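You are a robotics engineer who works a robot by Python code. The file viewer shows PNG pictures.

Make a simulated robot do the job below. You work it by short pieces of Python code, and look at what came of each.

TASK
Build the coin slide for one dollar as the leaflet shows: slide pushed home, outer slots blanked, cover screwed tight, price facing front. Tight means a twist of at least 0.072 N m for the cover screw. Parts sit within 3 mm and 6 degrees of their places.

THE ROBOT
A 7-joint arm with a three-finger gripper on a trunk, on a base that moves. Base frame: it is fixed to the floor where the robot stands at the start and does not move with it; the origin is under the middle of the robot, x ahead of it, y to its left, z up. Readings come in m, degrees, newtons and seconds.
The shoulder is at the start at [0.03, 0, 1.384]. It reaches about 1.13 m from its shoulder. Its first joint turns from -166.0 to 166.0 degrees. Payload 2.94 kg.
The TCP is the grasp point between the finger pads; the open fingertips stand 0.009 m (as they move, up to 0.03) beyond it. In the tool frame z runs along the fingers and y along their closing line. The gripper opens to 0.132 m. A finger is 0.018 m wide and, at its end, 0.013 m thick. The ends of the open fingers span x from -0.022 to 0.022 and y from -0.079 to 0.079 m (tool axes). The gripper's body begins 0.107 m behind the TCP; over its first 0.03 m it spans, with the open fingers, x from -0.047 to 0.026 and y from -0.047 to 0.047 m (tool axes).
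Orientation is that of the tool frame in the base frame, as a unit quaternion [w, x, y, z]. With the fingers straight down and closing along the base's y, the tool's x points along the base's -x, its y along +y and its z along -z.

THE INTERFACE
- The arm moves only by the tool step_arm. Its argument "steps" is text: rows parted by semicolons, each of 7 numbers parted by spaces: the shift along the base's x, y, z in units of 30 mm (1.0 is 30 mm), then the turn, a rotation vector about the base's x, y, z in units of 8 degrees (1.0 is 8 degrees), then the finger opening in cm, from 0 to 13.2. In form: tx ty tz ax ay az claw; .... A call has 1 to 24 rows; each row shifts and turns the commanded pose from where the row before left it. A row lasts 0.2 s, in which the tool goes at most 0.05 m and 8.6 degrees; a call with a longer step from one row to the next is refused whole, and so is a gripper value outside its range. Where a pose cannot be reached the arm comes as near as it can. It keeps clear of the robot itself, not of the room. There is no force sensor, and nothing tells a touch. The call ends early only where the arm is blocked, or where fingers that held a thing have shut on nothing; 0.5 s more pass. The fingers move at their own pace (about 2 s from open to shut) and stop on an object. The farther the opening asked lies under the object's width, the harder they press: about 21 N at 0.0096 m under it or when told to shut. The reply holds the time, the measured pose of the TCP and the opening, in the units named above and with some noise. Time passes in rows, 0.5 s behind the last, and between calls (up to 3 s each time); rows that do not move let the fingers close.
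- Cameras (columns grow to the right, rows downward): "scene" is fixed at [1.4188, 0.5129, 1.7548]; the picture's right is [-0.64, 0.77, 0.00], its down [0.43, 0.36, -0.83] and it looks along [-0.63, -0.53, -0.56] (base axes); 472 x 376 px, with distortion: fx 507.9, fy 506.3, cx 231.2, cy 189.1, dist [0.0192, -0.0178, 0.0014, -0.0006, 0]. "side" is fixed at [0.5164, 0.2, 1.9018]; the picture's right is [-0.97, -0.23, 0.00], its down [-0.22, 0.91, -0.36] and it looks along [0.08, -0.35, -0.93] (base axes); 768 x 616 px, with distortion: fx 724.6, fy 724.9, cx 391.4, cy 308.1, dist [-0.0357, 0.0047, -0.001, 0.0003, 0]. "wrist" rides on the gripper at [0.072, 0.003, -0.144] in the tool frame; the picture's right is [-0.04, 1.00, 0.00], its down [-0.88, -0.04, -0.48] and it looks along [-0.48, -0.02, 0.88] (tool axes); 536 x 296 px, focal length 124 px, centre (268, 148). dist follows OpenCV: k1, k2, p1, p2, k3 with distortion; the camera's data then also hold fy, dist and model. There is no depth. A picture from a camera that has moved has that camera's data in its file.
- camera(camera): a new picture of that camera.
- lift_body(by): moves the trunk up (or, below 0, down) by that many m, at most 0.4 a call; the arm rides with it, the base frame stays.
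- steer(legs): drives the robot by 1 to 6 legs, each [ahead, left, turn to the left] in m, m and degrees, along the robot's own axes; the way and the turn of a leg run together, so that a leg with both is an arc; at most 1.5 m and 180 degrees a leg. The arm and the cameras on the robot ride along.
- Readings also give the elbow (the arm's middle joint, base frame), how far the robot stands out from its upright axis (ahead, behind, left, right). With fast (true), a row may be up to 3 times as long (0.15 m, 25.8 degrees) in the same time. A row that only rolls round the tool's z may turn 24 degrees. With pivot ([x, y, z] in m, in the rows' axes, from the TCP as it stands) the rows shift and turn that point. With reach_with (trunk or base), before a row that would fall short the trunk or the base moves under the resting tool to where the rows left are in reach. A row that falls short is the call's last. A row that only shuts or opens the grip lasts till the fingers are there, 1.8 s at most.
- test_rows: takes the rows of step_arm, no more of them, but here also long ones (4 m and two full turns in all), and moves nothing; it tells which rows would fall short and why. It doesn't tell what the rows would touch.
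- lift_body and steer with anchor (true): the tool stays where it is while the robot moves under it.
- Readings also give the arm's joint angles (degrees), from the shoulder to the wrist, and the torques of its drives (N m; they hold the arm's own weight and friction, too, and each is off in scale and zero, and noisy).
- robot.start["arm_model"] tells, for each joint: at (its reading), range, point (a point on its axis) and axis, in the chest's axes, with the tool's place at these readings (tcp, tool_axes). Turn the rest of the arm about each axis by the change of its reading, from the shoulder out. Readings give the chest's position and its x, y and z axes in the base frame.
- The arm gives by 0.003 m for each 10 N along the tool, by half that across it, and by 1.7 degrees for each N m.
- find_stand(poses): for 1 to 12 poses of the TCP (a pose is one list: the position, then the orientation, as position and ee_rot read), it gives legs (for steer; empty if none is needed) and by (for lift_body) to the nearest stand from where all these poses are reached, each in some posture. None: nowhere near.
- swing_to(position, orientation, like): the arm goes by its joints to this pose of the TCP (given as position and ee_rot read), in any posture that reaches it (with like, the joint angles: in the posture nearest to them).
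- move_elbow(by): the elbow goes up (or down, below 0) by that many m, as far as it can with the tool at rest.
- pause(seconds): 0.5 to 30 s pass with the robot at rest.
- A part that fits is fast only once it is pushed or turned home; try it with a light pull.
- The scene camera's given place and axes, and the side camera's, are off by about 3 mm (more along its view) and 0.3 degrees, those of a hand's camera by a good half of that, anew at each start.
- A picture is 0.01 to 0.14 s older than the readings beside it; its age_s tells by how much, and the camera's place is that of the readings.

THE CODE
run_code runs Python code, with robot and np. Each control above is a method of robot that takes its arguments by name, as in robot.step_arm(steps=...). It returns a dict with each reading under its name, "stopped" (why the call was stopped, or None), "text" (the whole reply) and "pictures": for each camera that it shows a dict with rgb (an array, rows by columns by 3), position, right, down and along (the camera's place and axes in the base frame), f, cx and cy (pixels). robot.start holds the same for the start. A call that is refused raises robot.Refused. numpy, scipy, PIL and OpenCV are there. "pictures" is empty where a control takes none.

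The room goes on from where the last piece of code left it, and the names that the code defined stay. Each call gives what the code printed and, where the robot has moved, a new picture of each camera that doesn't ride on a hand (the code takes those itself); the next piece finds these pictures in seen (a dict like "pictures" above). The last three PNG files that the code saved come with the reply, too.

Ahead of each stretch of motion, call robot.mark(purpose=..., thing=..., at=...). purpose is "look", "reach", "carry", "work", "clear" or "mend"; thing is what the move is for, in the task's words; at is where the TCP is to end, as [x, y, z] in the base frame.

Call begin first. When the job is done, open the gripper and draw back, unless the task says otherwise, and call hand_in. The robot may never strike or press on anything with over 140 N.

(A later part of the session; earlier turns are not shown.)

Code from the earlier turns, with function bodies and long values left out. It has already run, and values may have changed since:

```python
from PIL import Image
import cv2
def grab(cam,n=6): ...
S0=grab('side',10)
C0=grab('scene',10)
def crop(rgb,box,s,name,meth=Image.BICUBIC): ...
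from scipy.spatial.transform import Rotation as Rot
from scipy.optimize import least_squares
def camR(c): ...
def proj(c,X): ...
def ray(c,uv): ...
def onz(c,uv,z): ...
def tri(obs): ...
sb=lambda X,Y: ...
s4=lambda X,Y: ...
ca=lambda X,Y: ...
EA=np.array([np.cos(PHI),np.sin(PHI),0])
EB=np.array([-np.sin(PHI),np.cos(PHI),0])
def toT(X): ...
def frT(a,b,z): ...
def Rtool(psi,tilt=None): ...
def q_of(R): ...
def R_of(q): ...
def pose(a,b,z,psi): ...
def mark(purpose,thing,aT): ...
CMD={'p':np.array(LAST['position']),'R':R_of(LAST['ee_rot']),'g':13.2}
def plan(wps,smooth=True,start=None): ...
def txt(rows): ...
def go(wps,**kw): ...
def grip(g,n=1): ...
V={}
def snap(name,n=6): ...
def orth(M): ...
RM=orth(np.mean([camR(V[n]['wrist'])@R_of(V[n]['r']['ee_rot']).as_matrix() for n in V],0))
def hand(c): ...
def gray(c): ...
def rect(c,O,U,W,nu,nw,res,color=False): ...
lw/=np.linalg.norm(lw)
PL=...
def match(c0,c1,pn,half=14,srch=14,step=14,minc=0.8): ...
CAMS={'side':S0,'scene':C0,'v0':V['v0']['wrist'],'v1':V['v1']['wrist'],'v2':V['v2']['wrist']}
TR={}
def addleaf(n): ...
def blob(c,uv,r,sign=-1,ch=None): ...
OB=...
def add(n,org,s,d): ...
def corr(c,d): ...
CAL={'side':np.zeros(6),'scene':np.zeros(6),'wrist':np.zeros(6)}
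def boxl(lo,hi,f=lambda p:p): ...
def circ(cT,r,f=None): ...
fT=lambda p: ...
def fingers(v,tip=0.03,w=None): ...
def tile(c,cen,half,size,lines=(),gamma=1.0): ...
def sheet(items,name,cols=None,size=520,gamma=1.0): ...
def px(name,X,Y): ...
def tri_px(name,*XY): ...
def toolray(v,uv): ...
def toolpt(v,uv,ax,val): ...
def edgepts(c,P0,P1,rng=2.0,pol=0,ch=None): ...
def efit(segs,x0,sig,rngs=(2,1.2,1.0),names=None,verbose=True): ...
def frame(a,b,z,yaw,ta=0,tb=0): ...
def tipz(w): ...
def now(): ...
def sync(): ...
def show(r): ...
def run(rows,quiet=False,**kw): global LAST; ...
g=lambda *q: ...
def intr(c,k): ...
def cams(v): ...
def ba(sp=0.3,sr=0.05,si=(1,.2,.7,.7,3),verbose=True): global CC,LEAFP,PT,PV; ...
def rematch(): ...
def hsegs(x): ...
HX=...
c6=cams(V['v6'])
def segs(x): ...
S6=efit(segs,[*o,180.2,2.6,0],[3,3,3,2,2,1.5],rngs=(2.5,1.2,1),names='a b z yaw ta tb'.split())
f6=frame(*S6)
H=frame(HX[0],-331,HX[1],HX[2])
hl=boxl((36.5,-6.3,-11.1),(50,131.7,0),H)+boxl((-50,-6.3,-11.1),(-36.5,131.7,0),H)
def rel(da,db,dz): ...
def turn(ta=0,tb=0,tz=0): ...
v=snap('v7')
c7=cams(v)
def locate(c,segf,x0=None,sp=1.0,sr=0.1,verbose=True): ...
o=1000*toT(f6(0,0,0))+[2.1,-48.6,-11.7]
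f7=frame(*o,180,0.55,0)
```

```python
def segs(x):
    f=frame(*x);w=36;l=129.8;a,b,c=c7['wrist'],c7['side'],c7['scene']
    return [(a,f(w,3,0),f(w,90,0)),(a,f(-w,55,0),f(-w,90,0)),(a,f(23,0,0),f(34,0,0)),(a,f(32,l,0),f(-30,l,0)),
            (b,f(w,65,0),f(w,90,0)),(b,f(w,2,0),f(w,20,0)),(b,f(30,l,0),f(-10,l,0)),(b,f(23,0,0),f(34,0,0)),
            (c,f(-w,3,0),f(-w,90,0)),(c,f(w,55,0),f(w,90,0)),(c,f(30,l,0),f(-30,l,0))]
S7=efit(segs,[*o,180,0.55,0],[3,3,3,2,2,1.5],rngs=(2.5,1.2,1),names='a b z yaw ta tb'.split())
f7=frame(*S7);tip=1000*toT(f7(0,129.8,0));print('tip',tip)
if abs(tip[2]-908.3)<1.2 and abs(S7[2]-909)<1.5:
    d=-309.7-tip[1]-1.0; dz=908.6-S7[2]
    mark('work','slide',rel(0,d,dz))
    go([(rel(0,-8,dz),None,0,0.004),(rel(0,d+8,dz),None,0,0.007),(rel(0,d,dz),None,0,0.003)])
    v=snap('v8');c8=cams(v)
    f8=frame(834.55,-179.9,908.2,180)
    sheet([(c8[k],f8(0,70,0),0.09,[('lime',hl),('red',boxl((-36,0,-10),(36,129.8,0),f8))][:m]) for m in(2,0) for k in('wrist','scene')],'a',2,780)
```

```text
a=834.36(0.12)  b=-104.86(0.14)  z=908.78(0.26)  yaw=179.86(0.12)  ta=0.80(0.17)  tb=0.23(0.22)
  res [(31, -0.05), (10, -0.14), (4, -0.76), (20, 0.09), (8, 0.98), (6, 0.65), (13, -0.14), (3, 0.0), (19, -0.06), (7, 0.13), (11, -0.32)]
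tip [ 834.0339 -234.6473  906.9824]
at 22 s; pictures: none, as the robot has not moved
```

```python
d=-309.7-tip[1]-1.0; dz=-0.4
mark('work','slide',rel(0,d,dz))
go([(rel(0.2,-8,dz),None,0,0.004),(rel(0.2,d+8,dz),None,0,0.007),(rel(0.2,d,dz),None,0,0.003)])
v=snap('v8');c8=cams(v)
f8=frame(834.55,-179.9,908.2,180)
sheet([(c8[k],f8(0,70,0),0.09,[('lime',hl),('red',boxl((-36,0,-10),(36,129.8,0),f8))][:m]) for m in(2,0) for k in('wrist','scene')],'a',2,780)
```

```text
t 25.4 hand [ 836.49 -184.64  937.4 ] psi 0.15 zaxis [-0.0042 -0.0219 -0.9998] w 0.0082 stop None
   q [-7.6 43.6 34.4 73.4 -2.6 28.5 -0.6] tau [  0.08 -30.19 -20.47  -6.76   0.14  -0.21  -0.04]
   hand-cmd mm [ 0.19 -0.59  2.5 ] deg [0.05 0.24 0.15]  hand-read [-1.2  0.7  2.4]
at 25 s; pictures: scene, side, a.png
```

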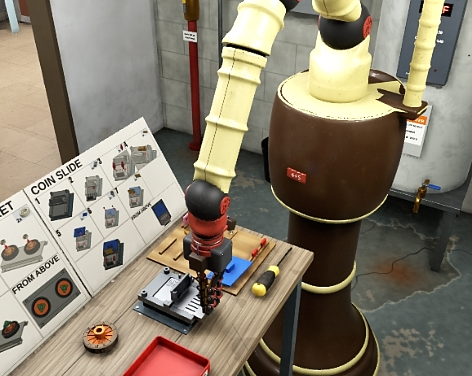

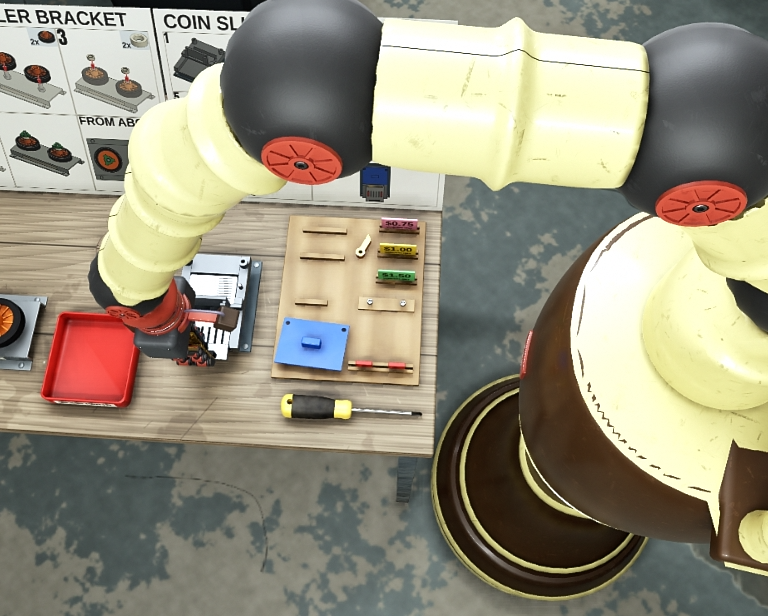

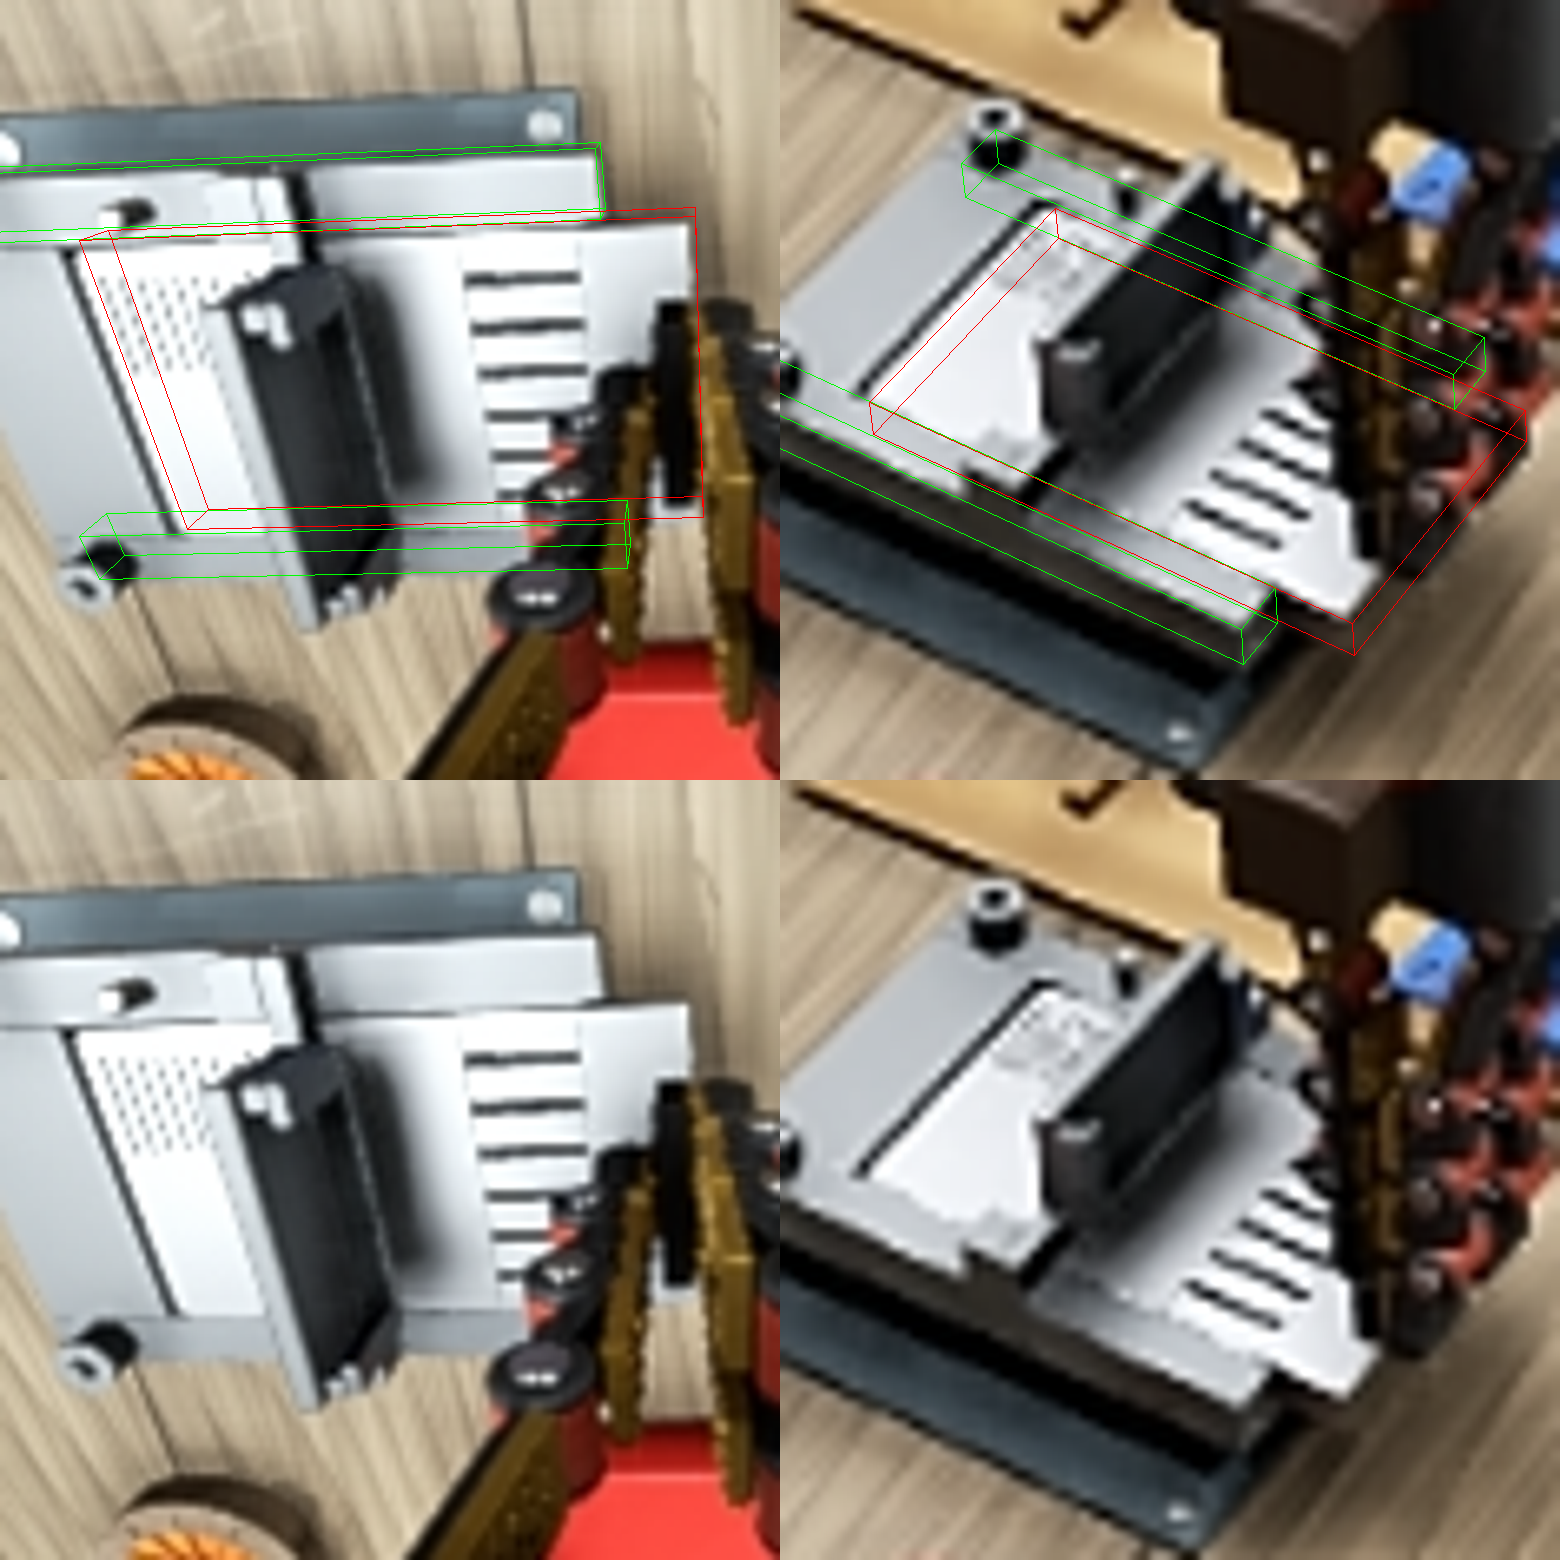

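```python
mark('work','slide',rel(0,-3,0))
go([(rel(0,-3,0),None,0,0.0015)])
v=snap('v9');c9=cams(v)
sheet([(c[k],f8(0,70,0),0.08,[]) for c in(c8,c9) for k in('wrist','side','scene')],'a',3,520)
```

```text
t 26.1 hand [ 835.42 -187.5   936.52] psi 0.09 zaxis [-0.0039 -0.0221 -0.9997] w 0.0082 stop None
   q [-7.4 43.7 34.4 73.3 -2.6 28.5 -0.7] tau [  1.01 -31.02 -20.27  -7.79   0.03   0.17  -0.04]
   hand-cmd mm [-0.88 -0.44  1.62] deg [0.03 0.22 0.09]  hand-read [-1.1 -1.3  0.4]
at 26 s; pictures: scene, side, a.png
```

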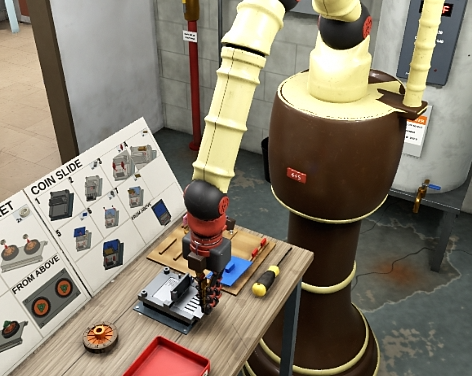

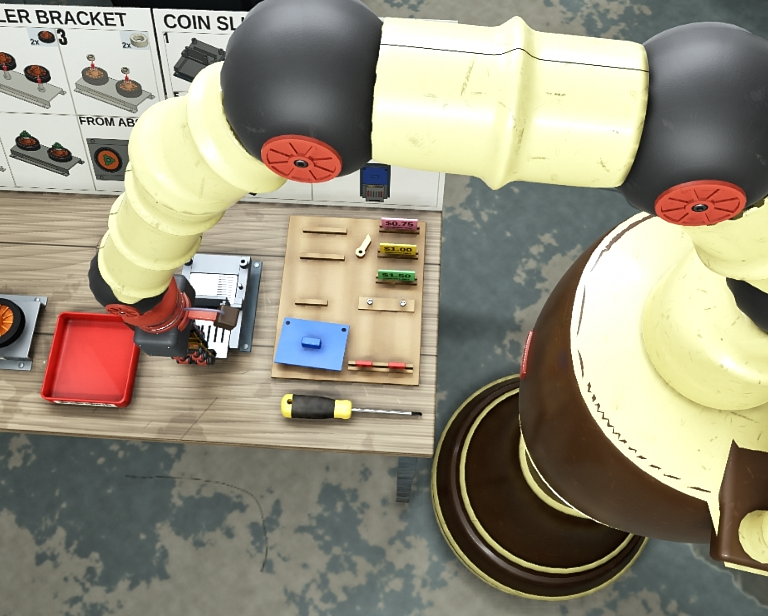

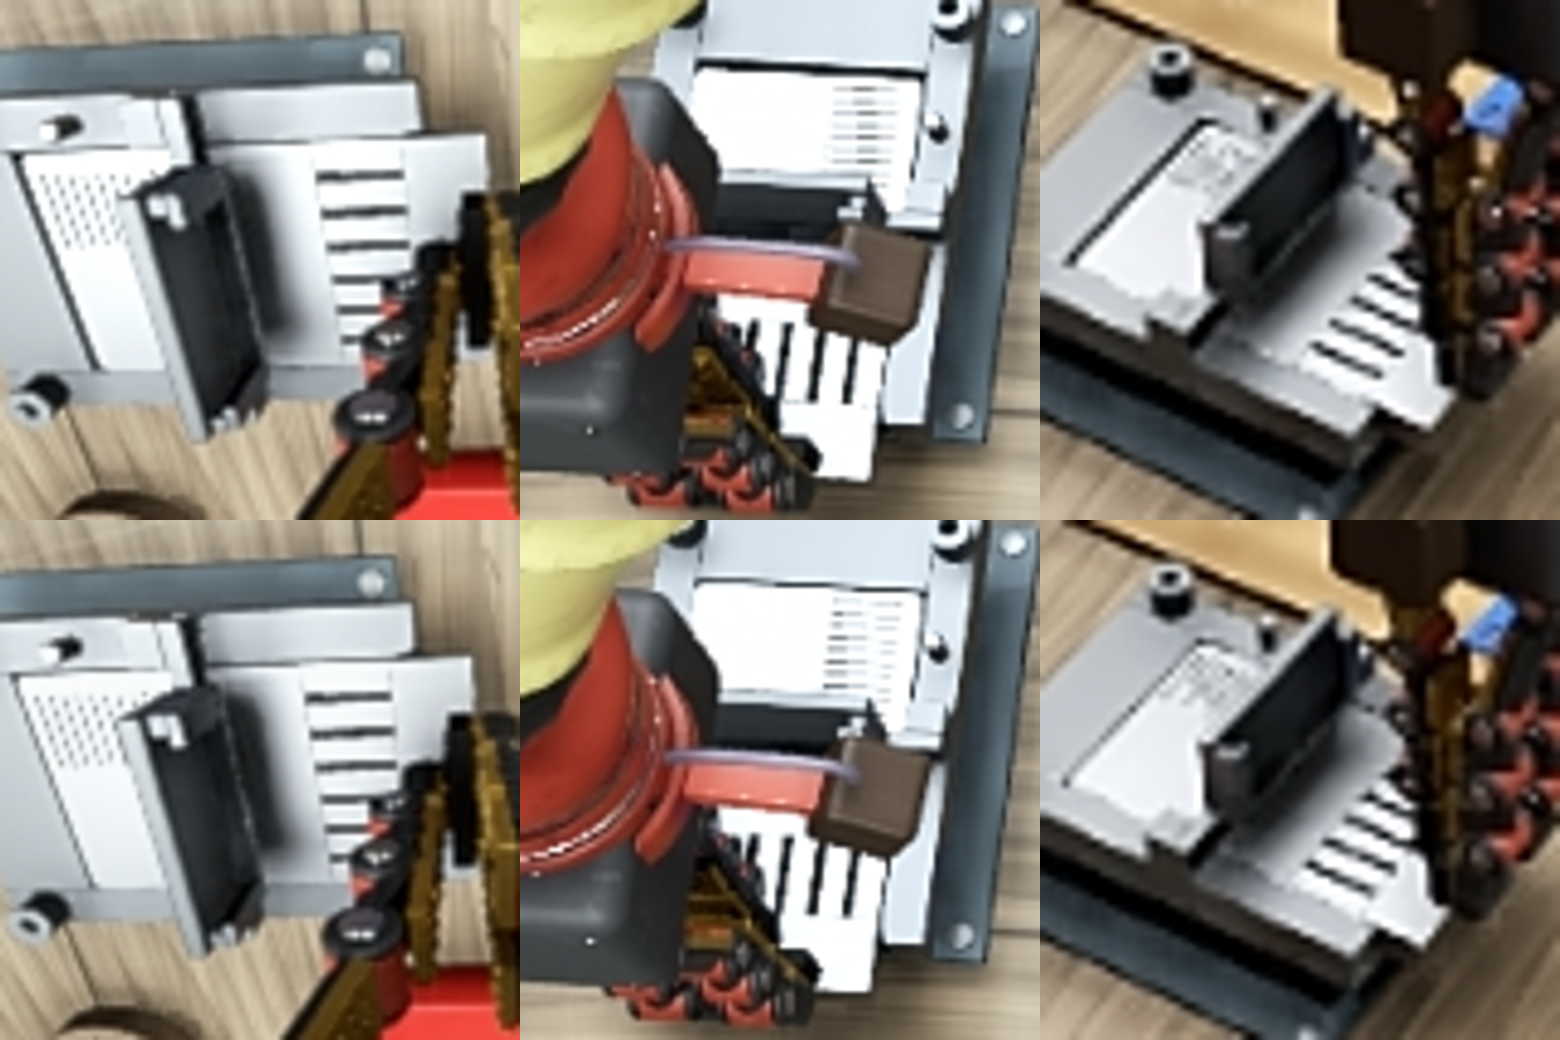

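```python
mark('work','slide',rel(0,-1.5,0))
run([np.r_[frT(0,-0.0015,0),0,0,0,0]])
v=snap('v10');c10=cams(v)
def shift(c0,c1,cen,half):
    u=proj(c0,cen)[0].astype(int);A=gray(c0)[u[1]-half:u[1]+half,u[0]-half:u[0]+half];B=gray(c1)[u[1]-half-5:u[1]+half+5,u[0]-half-5:u[0]+half+5]
    M=np.array([[1,0,5],[0,1,5]],np.float32);cc,M=cv2.findTransformECC(A,B,M,cv2.MOTION_TRANSLATION,(3,100,1e-5),None,3);return M[:,2]-5,round(cc,3)
print(shift(c8['side'],c9['side'],f8(28,28,0),6),shift(c9['side'],c10['side'],f8(28,28,0),6))
print(shift(c8['scene'],c9['scene'],f8(-25,35,0),5),shift(c9['scene'],c10['scene'],f8(-25,35,0),5))
sheet([(c[k],f8(0,70,0),0.08,[]) for c in(c9,c10) for k in('wrist','side','scene')],'a',3,520)
```

```text
t 26.6 hand [ 834.59 -187.04  937.63] psi 0.10 zaxis [-0.0051 -0.0212 -0.9998] w 0.0082 stop None
   q [-7.3 43.7 34.4 73.3 -2.5 28.5 -0.9] tau [  3.24 -31.07 -21.13  -7.21  -0.34   0.24  -0.14]
   hand-cmd mm [-1.71  1.51  2.73] deg [0.08 0.29 0.1 ]  hand-read [-1.7 -0.3  1.2]
(array([ 0.0842, -1.5832], dtype=float32), 0.979) (array([ 0.1085, -0.6344], dtype=float32), 0.984)
(array([-1.3618, -0.4731], dtype=float32), 0.94) (array([-0.6241, -0.2605], dtype=float32), 0.95)
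at 27 s; pictures: scene, side, a.png
```

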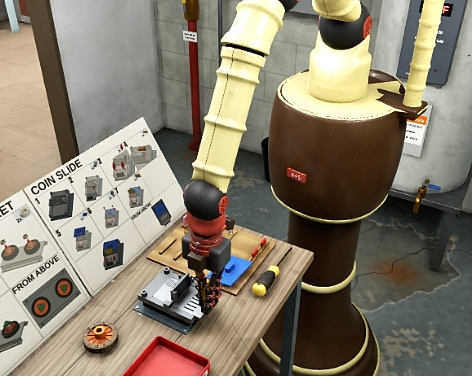

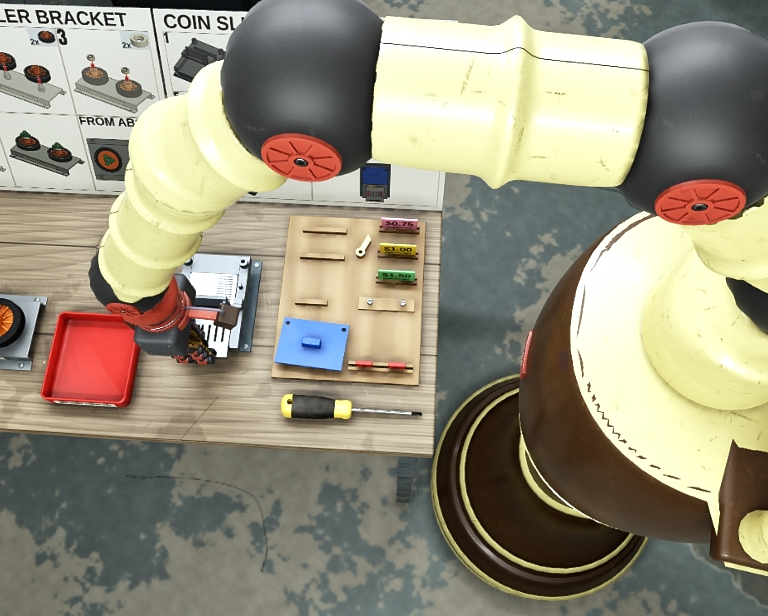

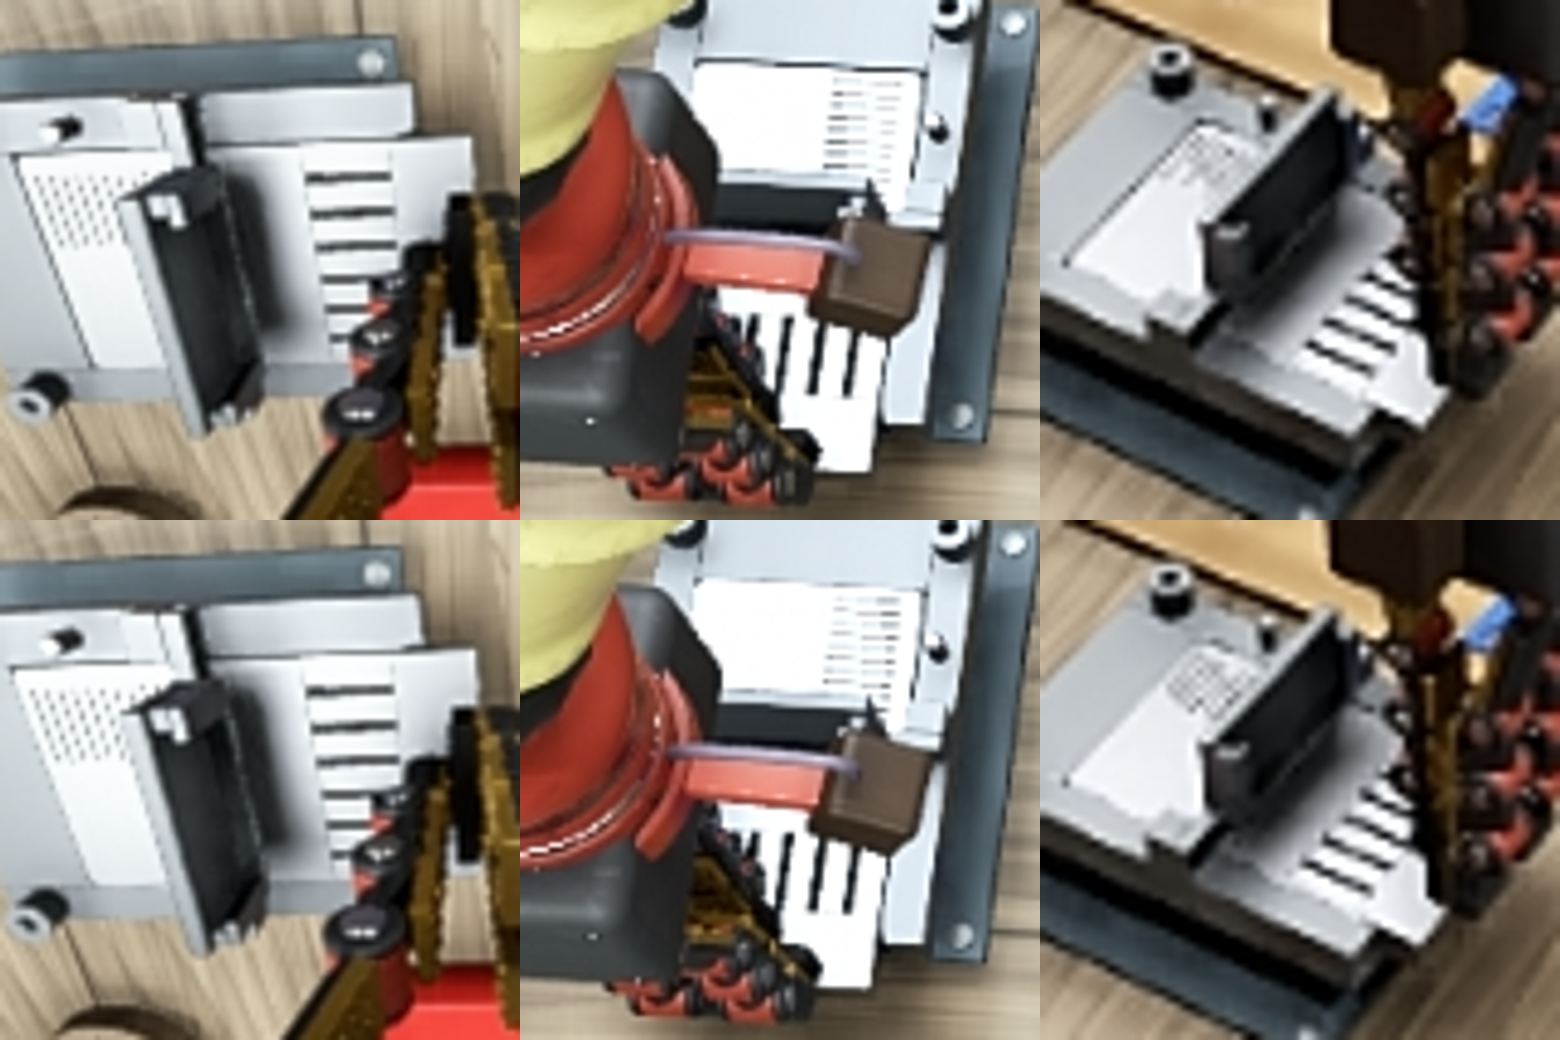

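```python
mark('work','slide',rel(0,-1.3,0))
run([np.r_[frT(0,-0.0013,0),0,0,0,0]])
v=snap('v11');c11=cams(v)
print(shift(c10['side'],c11['side'],f8(28,28,0),6),shift(c10['scene'],c11['scene'],f8(-25,35,0),5))
# blanks in the earlier pictures
bl=[]
for a0 in(0.6015,0.5535): bl+=boxl((a0-.012,-0.1955,0.880),(a0+.012,-0.1895,0.8955),fT)
sheet([(CC[n],frT(0.578,-0.192,0.882),0.05,[]) for n in['side','scene','v1','v2','v4','v0']],'a',3,520,0.8)
```

```text
t 27.0 hand [ 834.6  -187.12  937.7 ] psi 0.10 zaxis [-0.0054 -0.0196 -0.9998] w 0.0082 stop None
   q [-7.2 43.7 34.4 73.3 -2.2 28.5 -1.2] tau [  5.59 -31.78 -19.83  -6.83  -1.27   0.13  -0.03]
   hand-cmd mm [-1.7   2.74  2.8 ] deg [0.18 0.31 0.1 ]  hand-read [-1.7 -0.3  1.4]
(array([-0.0261, -0.1597], dtype=float32), 0.984) (array([-0.2256, -0.0291], dtype=float32), 0.961)
at 27 s; pictures: scene, side, a.png
```

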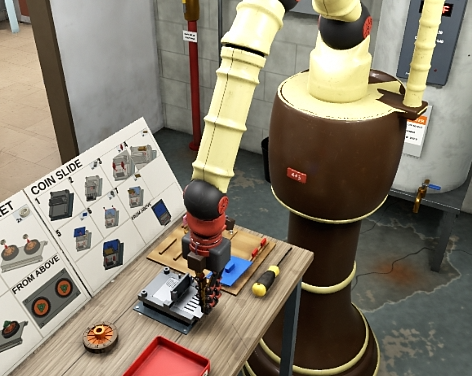

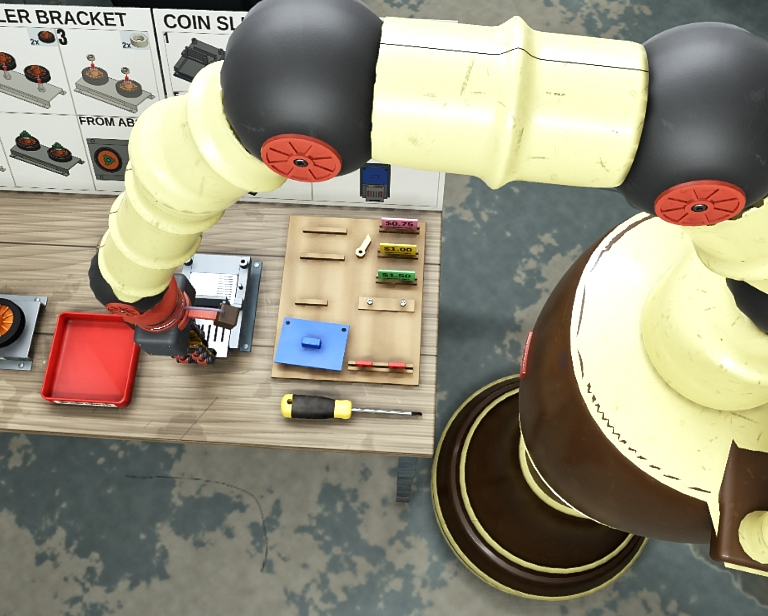

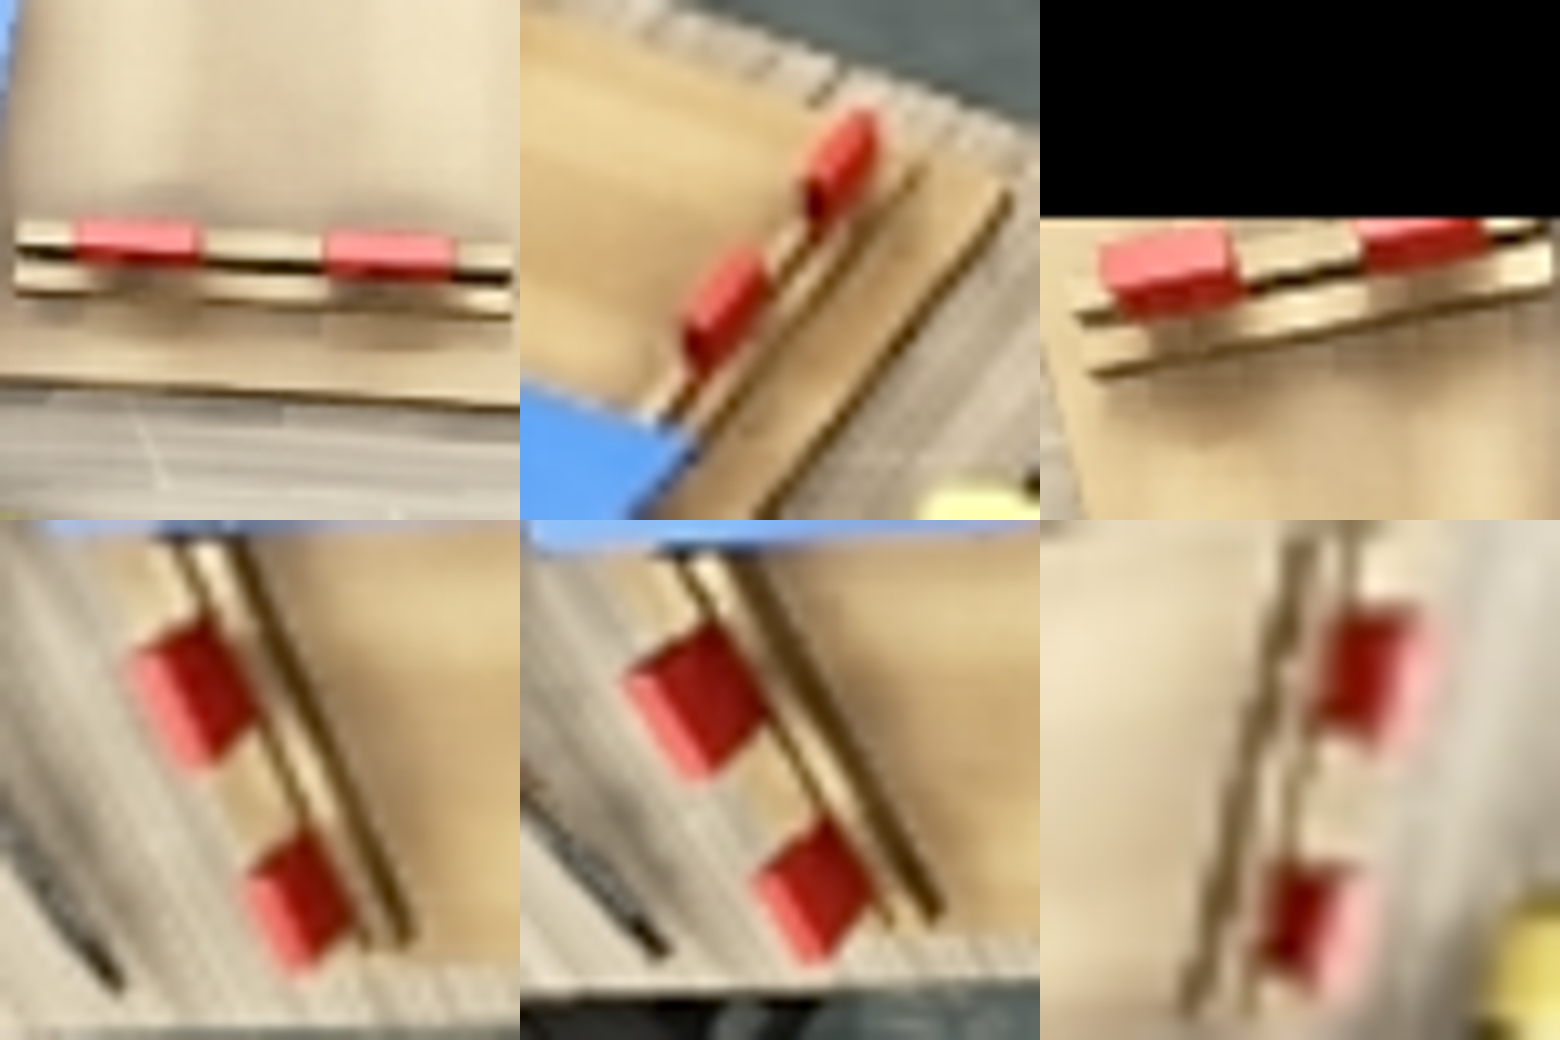

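```python
mark('work','slide',rel(0,3.6,0))
go([(rel(0,3.6,0),None,0,0.002)])
v=snap('v12');c12=cams(v)
print(shift(c11['side'],c12['side'],f8(28,28,0),6),shift(c11['scene'],c12['scene'],f8(-25,35,0),5))
```

```text
t 27.7 hand [ 834.58 -187.12  937.64] psi 0.09 zaxis [-0.0049 -0.0203 -0.9998] w 0.0082 stop None
   q [-7.3 43.7 34.4 73.3 -2.3 28.5 -1. ] tau [  1.7  -29.05 -18.81  -6.28  -0.18  -0.01  -0.09]
   hand-cmd mm [-1.72 -0.86  2.74] deg [0.14 0.28 0.08]  hand-read [-1.7 -0.3  1.3]
(array([ 0.0177, -0.1122], dtype=float32), 0.985) (array([-0.203 , -0.0468], dtype=float32), 0.96)
at 28 s; pictures: scene, side
```

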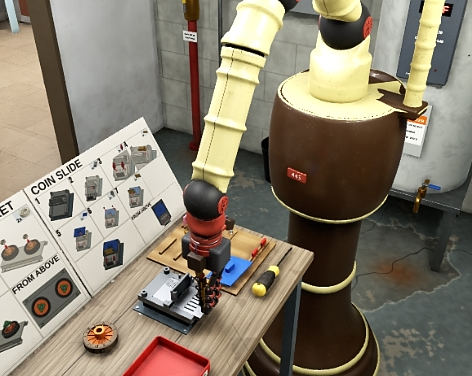

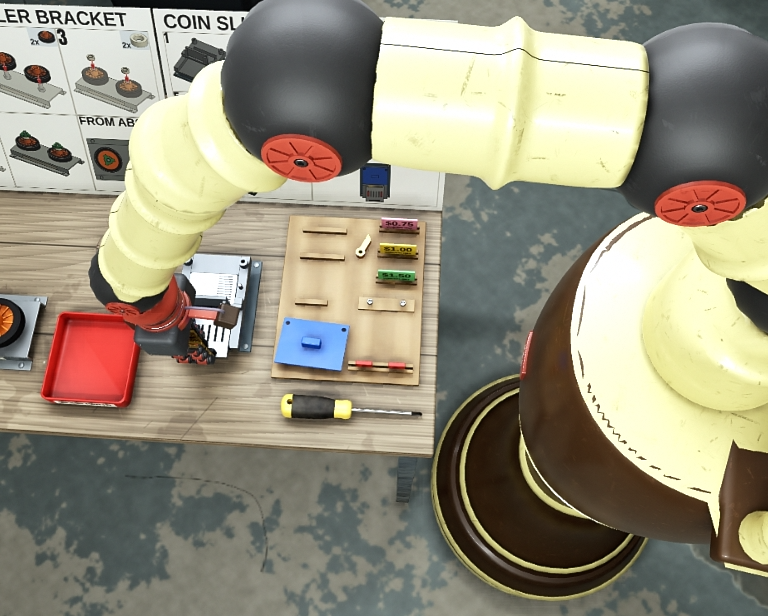

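```python
print('b1 corner +a,+b',tri_px('a',(76,252),(127,664),(622,682),(703,339)))
print('b1 corner -a,-b',tri_px('a',(200,225),(209,771),(708,781),(743,246)))
print('b2 corner +a,+b',tri_px('a',(327,264),(244,880),(753,880),(823,193),(1227,221)))
print('b2 corner -a,-b',tri_px('a',(454,237),(313,969),(825,963),(858,106),(1103,279)))
RED=(1,-1,-0.3)
def segs(x):
    S=[];hw,ht,hh=x[5]/2,x[6]/2,x[7]
    for a0,b0 in((x[0],x[2]),(x[1],x[3])):
        f=frame(a0,b0,x[4],0);s=CC['side'];c=CC['scene']
        S+=[(s,f(-hw+2,-ht,0),f(hw-2,-ht,0),0,RED),(s,f(hw,-ht+1,0),f(hw,ht-1,0),0,RED),(s,f(-hw,-ht+1,-hh),f(-hw,0,-hh),0,RED)]
        S+=[(c,f(-hw+2,-ht,0),f(hw-2,-ht,0),0,RED),(c,f(-hw,-ht,0),f(-hw,ht,0),0,RED),(c,f(hw,-ht,-2),f(hw,-ht,-10),0,RED),(c,f(-hw,ht,-2),f(-hw,ht,-10),0,RED)]
        for n in('v2','v4'):
            c=CC[n];S+=[(c,f(-hw+2,ht,0),f(hw-2,ht,0),0,RED),(c,f(-hw+2,-ht,0),f(hw-2,-ht,0)),(c,f(-hw,-ht,0),f(-hw,ht,0),0,RED),(c,f(hw,ht,-2),f(hw,ht,-10),0,RED),(c,f(-hw,-ht,-2),f(-hw,-ht,-10),0,RED),(c,f(-hw+2,-ht,-hh),f(hw-2,-ht,-hh))]
    c=CC['v1'];S+=[(c,f(-hw+2,ht,0),f(0,ht,0),0,RED),(c,f(-hw+2,-ht,0),f(hw-2,-ht,0)),(c,f(-hw,-ht,0),f(-hw,ht,0),0,RED),(c,f(-hw+2,-ht,-hh),f(hw-2,-ht,-hh))]
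    return S
BX=efit(segs,[602.5,553.5,-192,-192,893,24,6,15],[3]*8,names='a1 a2 b1 b2 z len thick head'.split())
bl=[]
for a0,b0 in((BX[0],BX[2]),(BX[1],BX[3])): bl+=boxl((-12,-3,-BX[7]),(12,3,0),frame(a0,b0,BX[4],0))
sheet([(CC[n],frT(0.578,-0.192,0.882),0.05,[('lime',bl)]) for n in['side','scene','v1','v2','v4','v0']],'a',3,520,0.8)
# slots on the slide as it lay on the board
def segs(x):
    f=frame(*x[:4]);w,l=x[4]/2,x[5];S=[]
    for n in['side','v1','v2','v4']:
        c=CC[n]
        S+=[(c,f(w,5,0),f(w,l-5,0)),(c,f(-w,l-5,0),f(-w,55 if n in('v2','v4') else 12,0)),(c,f(w-3,l,0),f(-w+3,l,0)),(c,f(23,0,0),f(w-2,0,0))]
    return S
SL=efit(segs,[676.5,-404.7,891.5,0,72,129],[5]*6,names='a b z yaw w l'.split())
def ortho(c,a0,a1,b0,b1,z,res=0.1):
    im,ok=rect(c,frT(a0/1000,b1/1000,z/1000),EA,-EB,int((a1-a0)/res),int((b1-b0)/res),res/1000,True);return im
im=np.vstack([np.hstack([ortho(CC[n],SL[0]-40,SL[0]+40,SL[1],SL[1]+50,SL[2]) for n in nn]) for nn in(('side','v1'),('v2','v4'))])
Image.fromarray(im).save('b.png')
```

```text
b1 corner +a,+b (array([ 0.6137, -0.1895,  0.8939]), [array([ 0.2, -0.4]), array([ 0.3, -0.6]), array([-0.1, -0.7]), array([ 0.6, -0.6])])
b1 corner -a,-b (array([ 0.5909, -0.1947,  0.8955]), [array([-0.1,  0.1]), array([ 0.1, -0. ]), array([0., 0.]), array([-0. , -0.1])])
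b2 corner +a,+b (array([ 0.5664, -0.1897,  0.8938]), [array([-0. , -0.4]), array([-0.1, -0.4]), array([-0.2, -0.6]), array([ 0.2, -0.4]), array([-0.6,  0.4])])
b2 corner -a,-b (array([ 0.5432, -0.1946,  0.895 ]), [array([-0.4,  0.4]), array([0. , 0.3]), array([0.1, 0.1]), array([-0. ,  0.1]), array([0.2, 0.5])])
a1=602.64(0.17)  a2=554.54(0.22)  b1=-192.71(0.13)  b2=-192.66(0.12)  z=895.06(0.12)  len=22.36(0.28)  thick=5.77(0.18)  head=14.89(0.23)
  res [(6, -0.15), (2, -0.54), (2, 0.43), (2, -0.03), (2, -0.24), (2, 0.18), (2, -0.0), (4, 0.17), (4, 0.04), (2, 0.04), (2, -0.05), (2, 0.22), (3, 0.28), (4, 0.01), (4, -0.07), (2, 0.1), (2, -0.19), (2, 0.13), (4, -0.25), (6, -0.37), (2, -1.27), (2, 0.96), (2, 0.07), (2, -0.13), (2, 0.38), (2, -0.06), (3, 0.11), (3, -0.03), (2, -0.2), (2, 0.0), (2, 0.35), (3, 0.23), (3, -0.18), (3, -0.12), (2, 0.01), (2, -0.18), (2, 0.38), (3, -0.22), None, (5, -0.03), (2, 0.36), (5, 0.46)]
a=676.59(0.07)  b=-405.02(0.14)  z=891.69(0.08)  yaw=-0.03(0.05)  w=71.68(0.06)  l=129.53(0.15)
  res [(35, -0.06), (33, -0.0), (21, -0.04), (3, 0.04), (32, -0.06), (29, -0.06), (18, 0.04), (2, 0.24), (35, 0.06), (17, 0.02), (18, -0.11), (3, 0.09), (43, 0.04), (21, 0.07), (21, 0.09), (3, -0.11)]
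at 28 s; pictures: a.png, b.png
```

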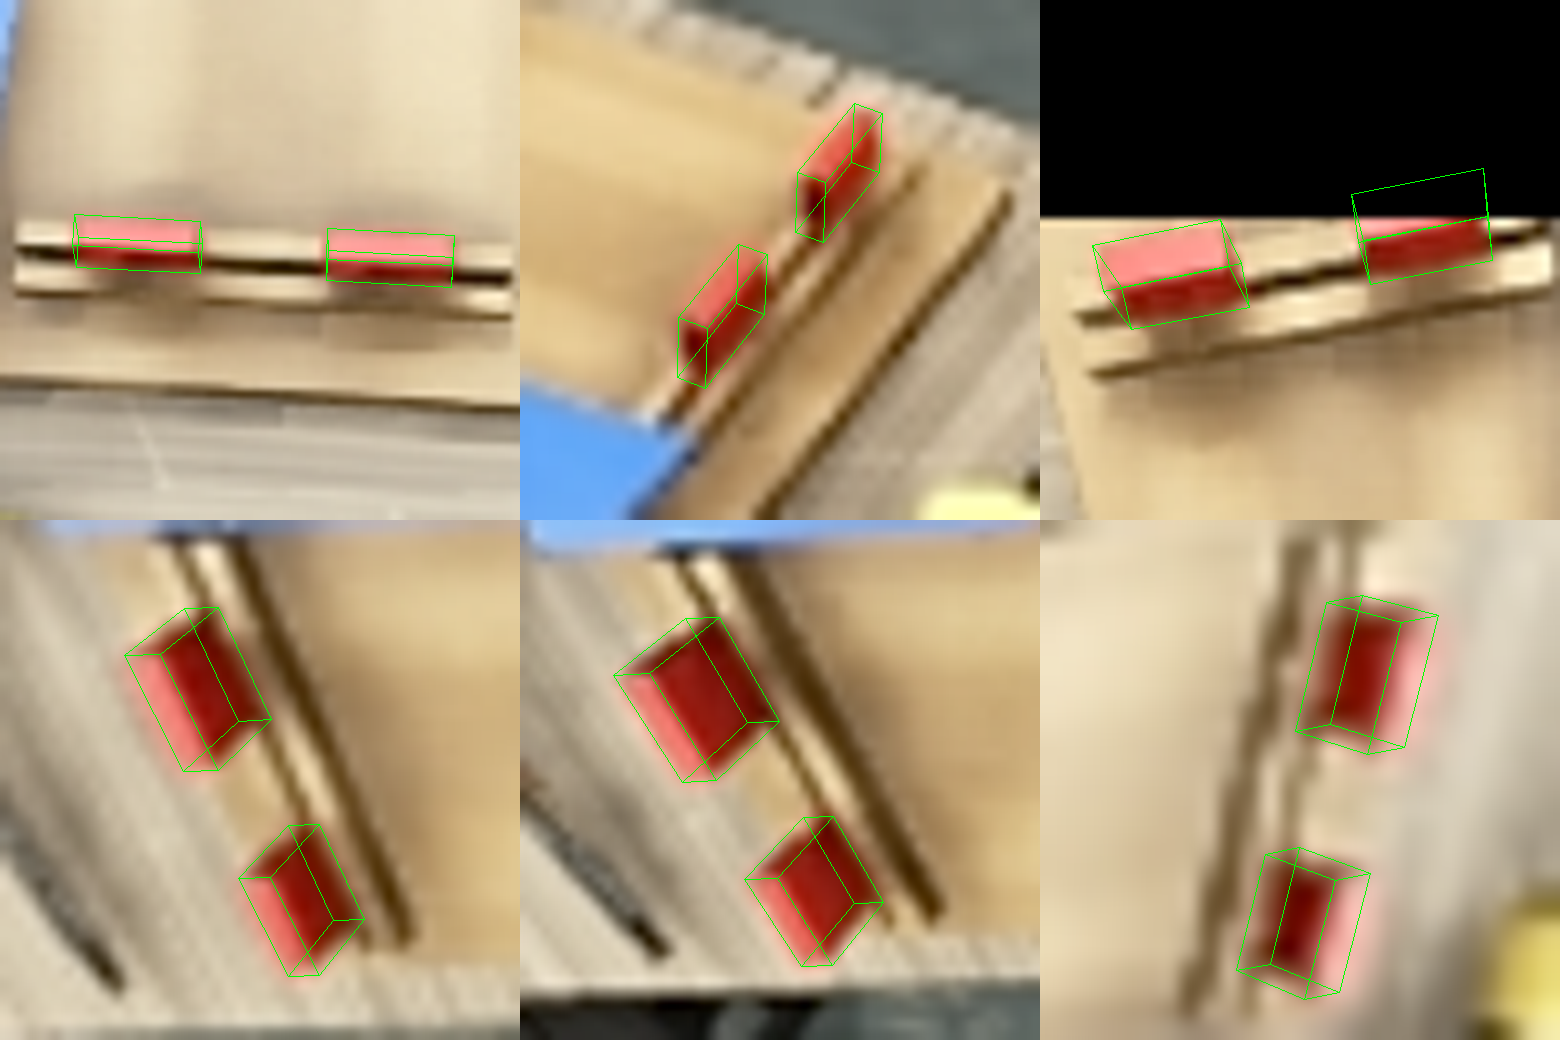

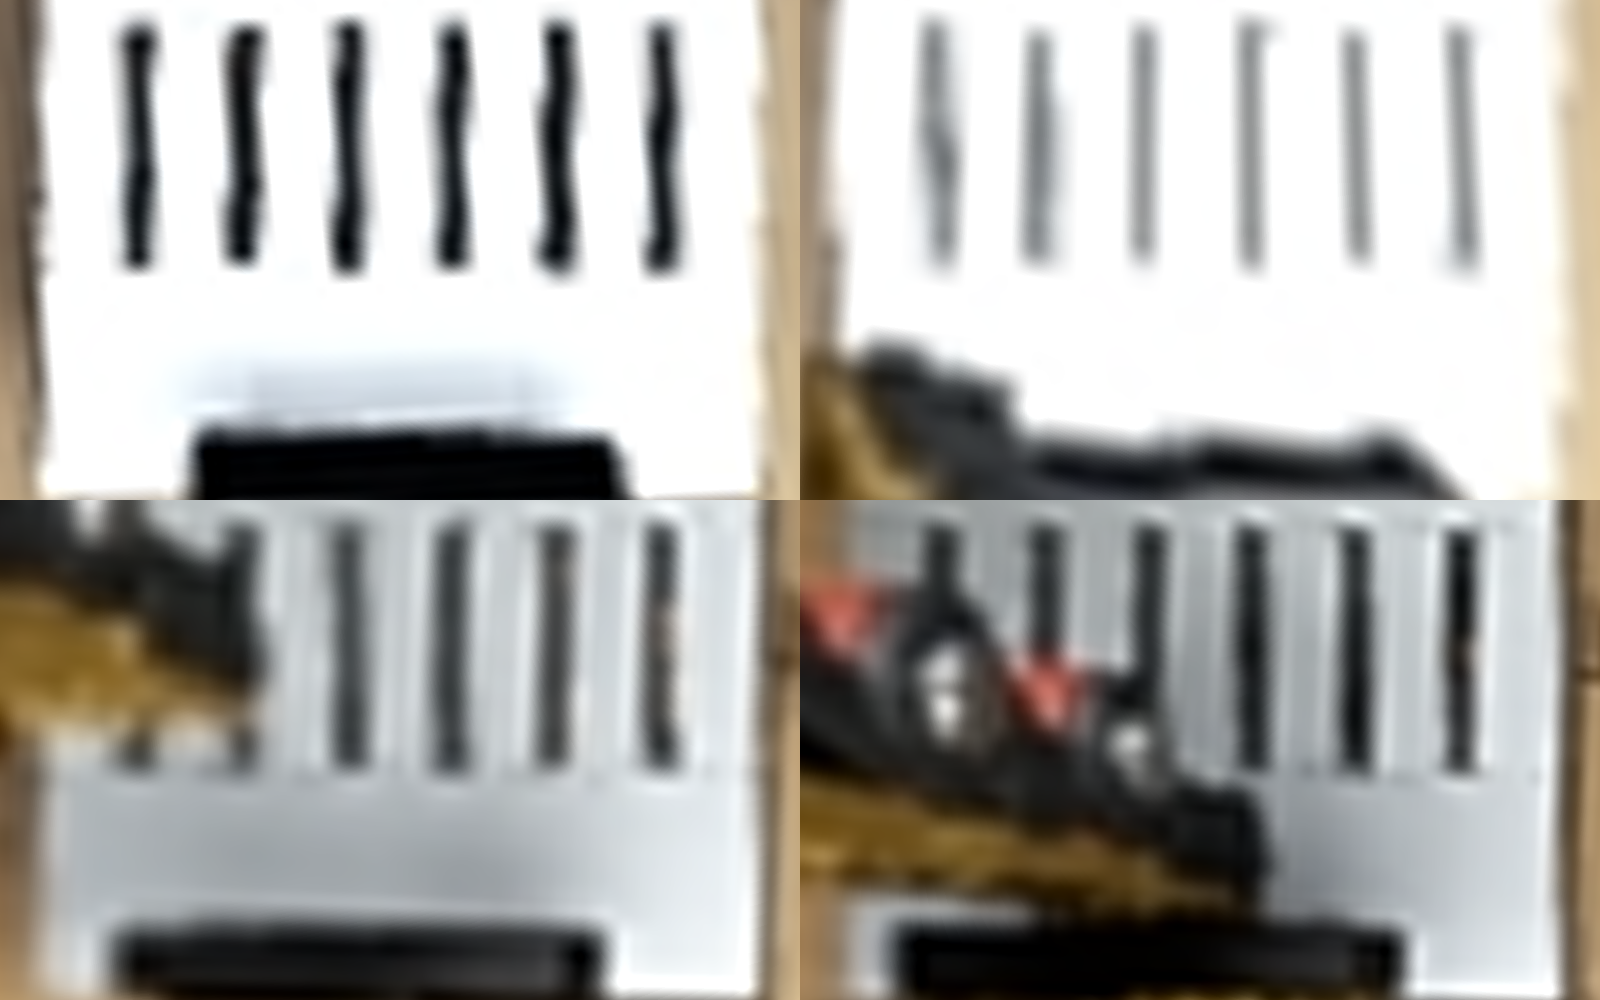

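```python
def tipz(w): return 0.026-(0.064-np.sqrt(0.064**2-((w-0.037)/2)**2))
mark('clear','slide',rel(0,0,25))
grip(2.0)
mark('reach','blank',(0.6026,-0.1922,0.9105))
go([(rel(0,0,28),None,2.0,0.014),((0.64,-0.192,0.96),Rtool(0),2.0,0.04),((0.6026,-0.1922,0.935),None,2.0,0.02)])
v=snap('b0');c=cams(v);p,R=hand(v['wrist'])
sheet([(c[k],frT(0.6,-0.192,0.89),0.06,[('lime',bl),('cyan',fingers(v,tipz(0.02)))]) for k in c]+[(c[k],f8(0,60,0),0.08,[]) for k in c],'a',3,520,0.8)
```

```text
t 28.7 hand [ 836.33 -186.41  937.33] psi 0.18 zaxis [-0.005  -0.0211 -0.9998] w 0.0197 stop None
   q [-7.4 43.8 34.4 73.3 -2.5 28.5 -0.8] tau [  1.06 -31.13 -19.73  -7.41   0.26   0.17  -0.07]
   hand-cmd mm [ 0.03 -0.15  2.43] deg [0.09 0.29 0.18]  hand-read [-0.2  1.7  3.4]
t 31.3 hand [ 602.06 -191.37  937.9 ] psi 0.18 zaxis [-0.0056 -0.001  -1.    ] w 0.0197 stop None
   q [ -4.2  22.6  50.3 102.7   0.    4.5  -6.3] tau [  1.31 -20.15 -15.14  -1.52   0.14   0.14   0.05]
   hand-cmd mm [-0.54  0.83  2.9 ] deg [-0.06  0.32  0.18]  hand-read [1.7 0.1 1.1]
at 31 s; pictures: scene, side, a.png
```

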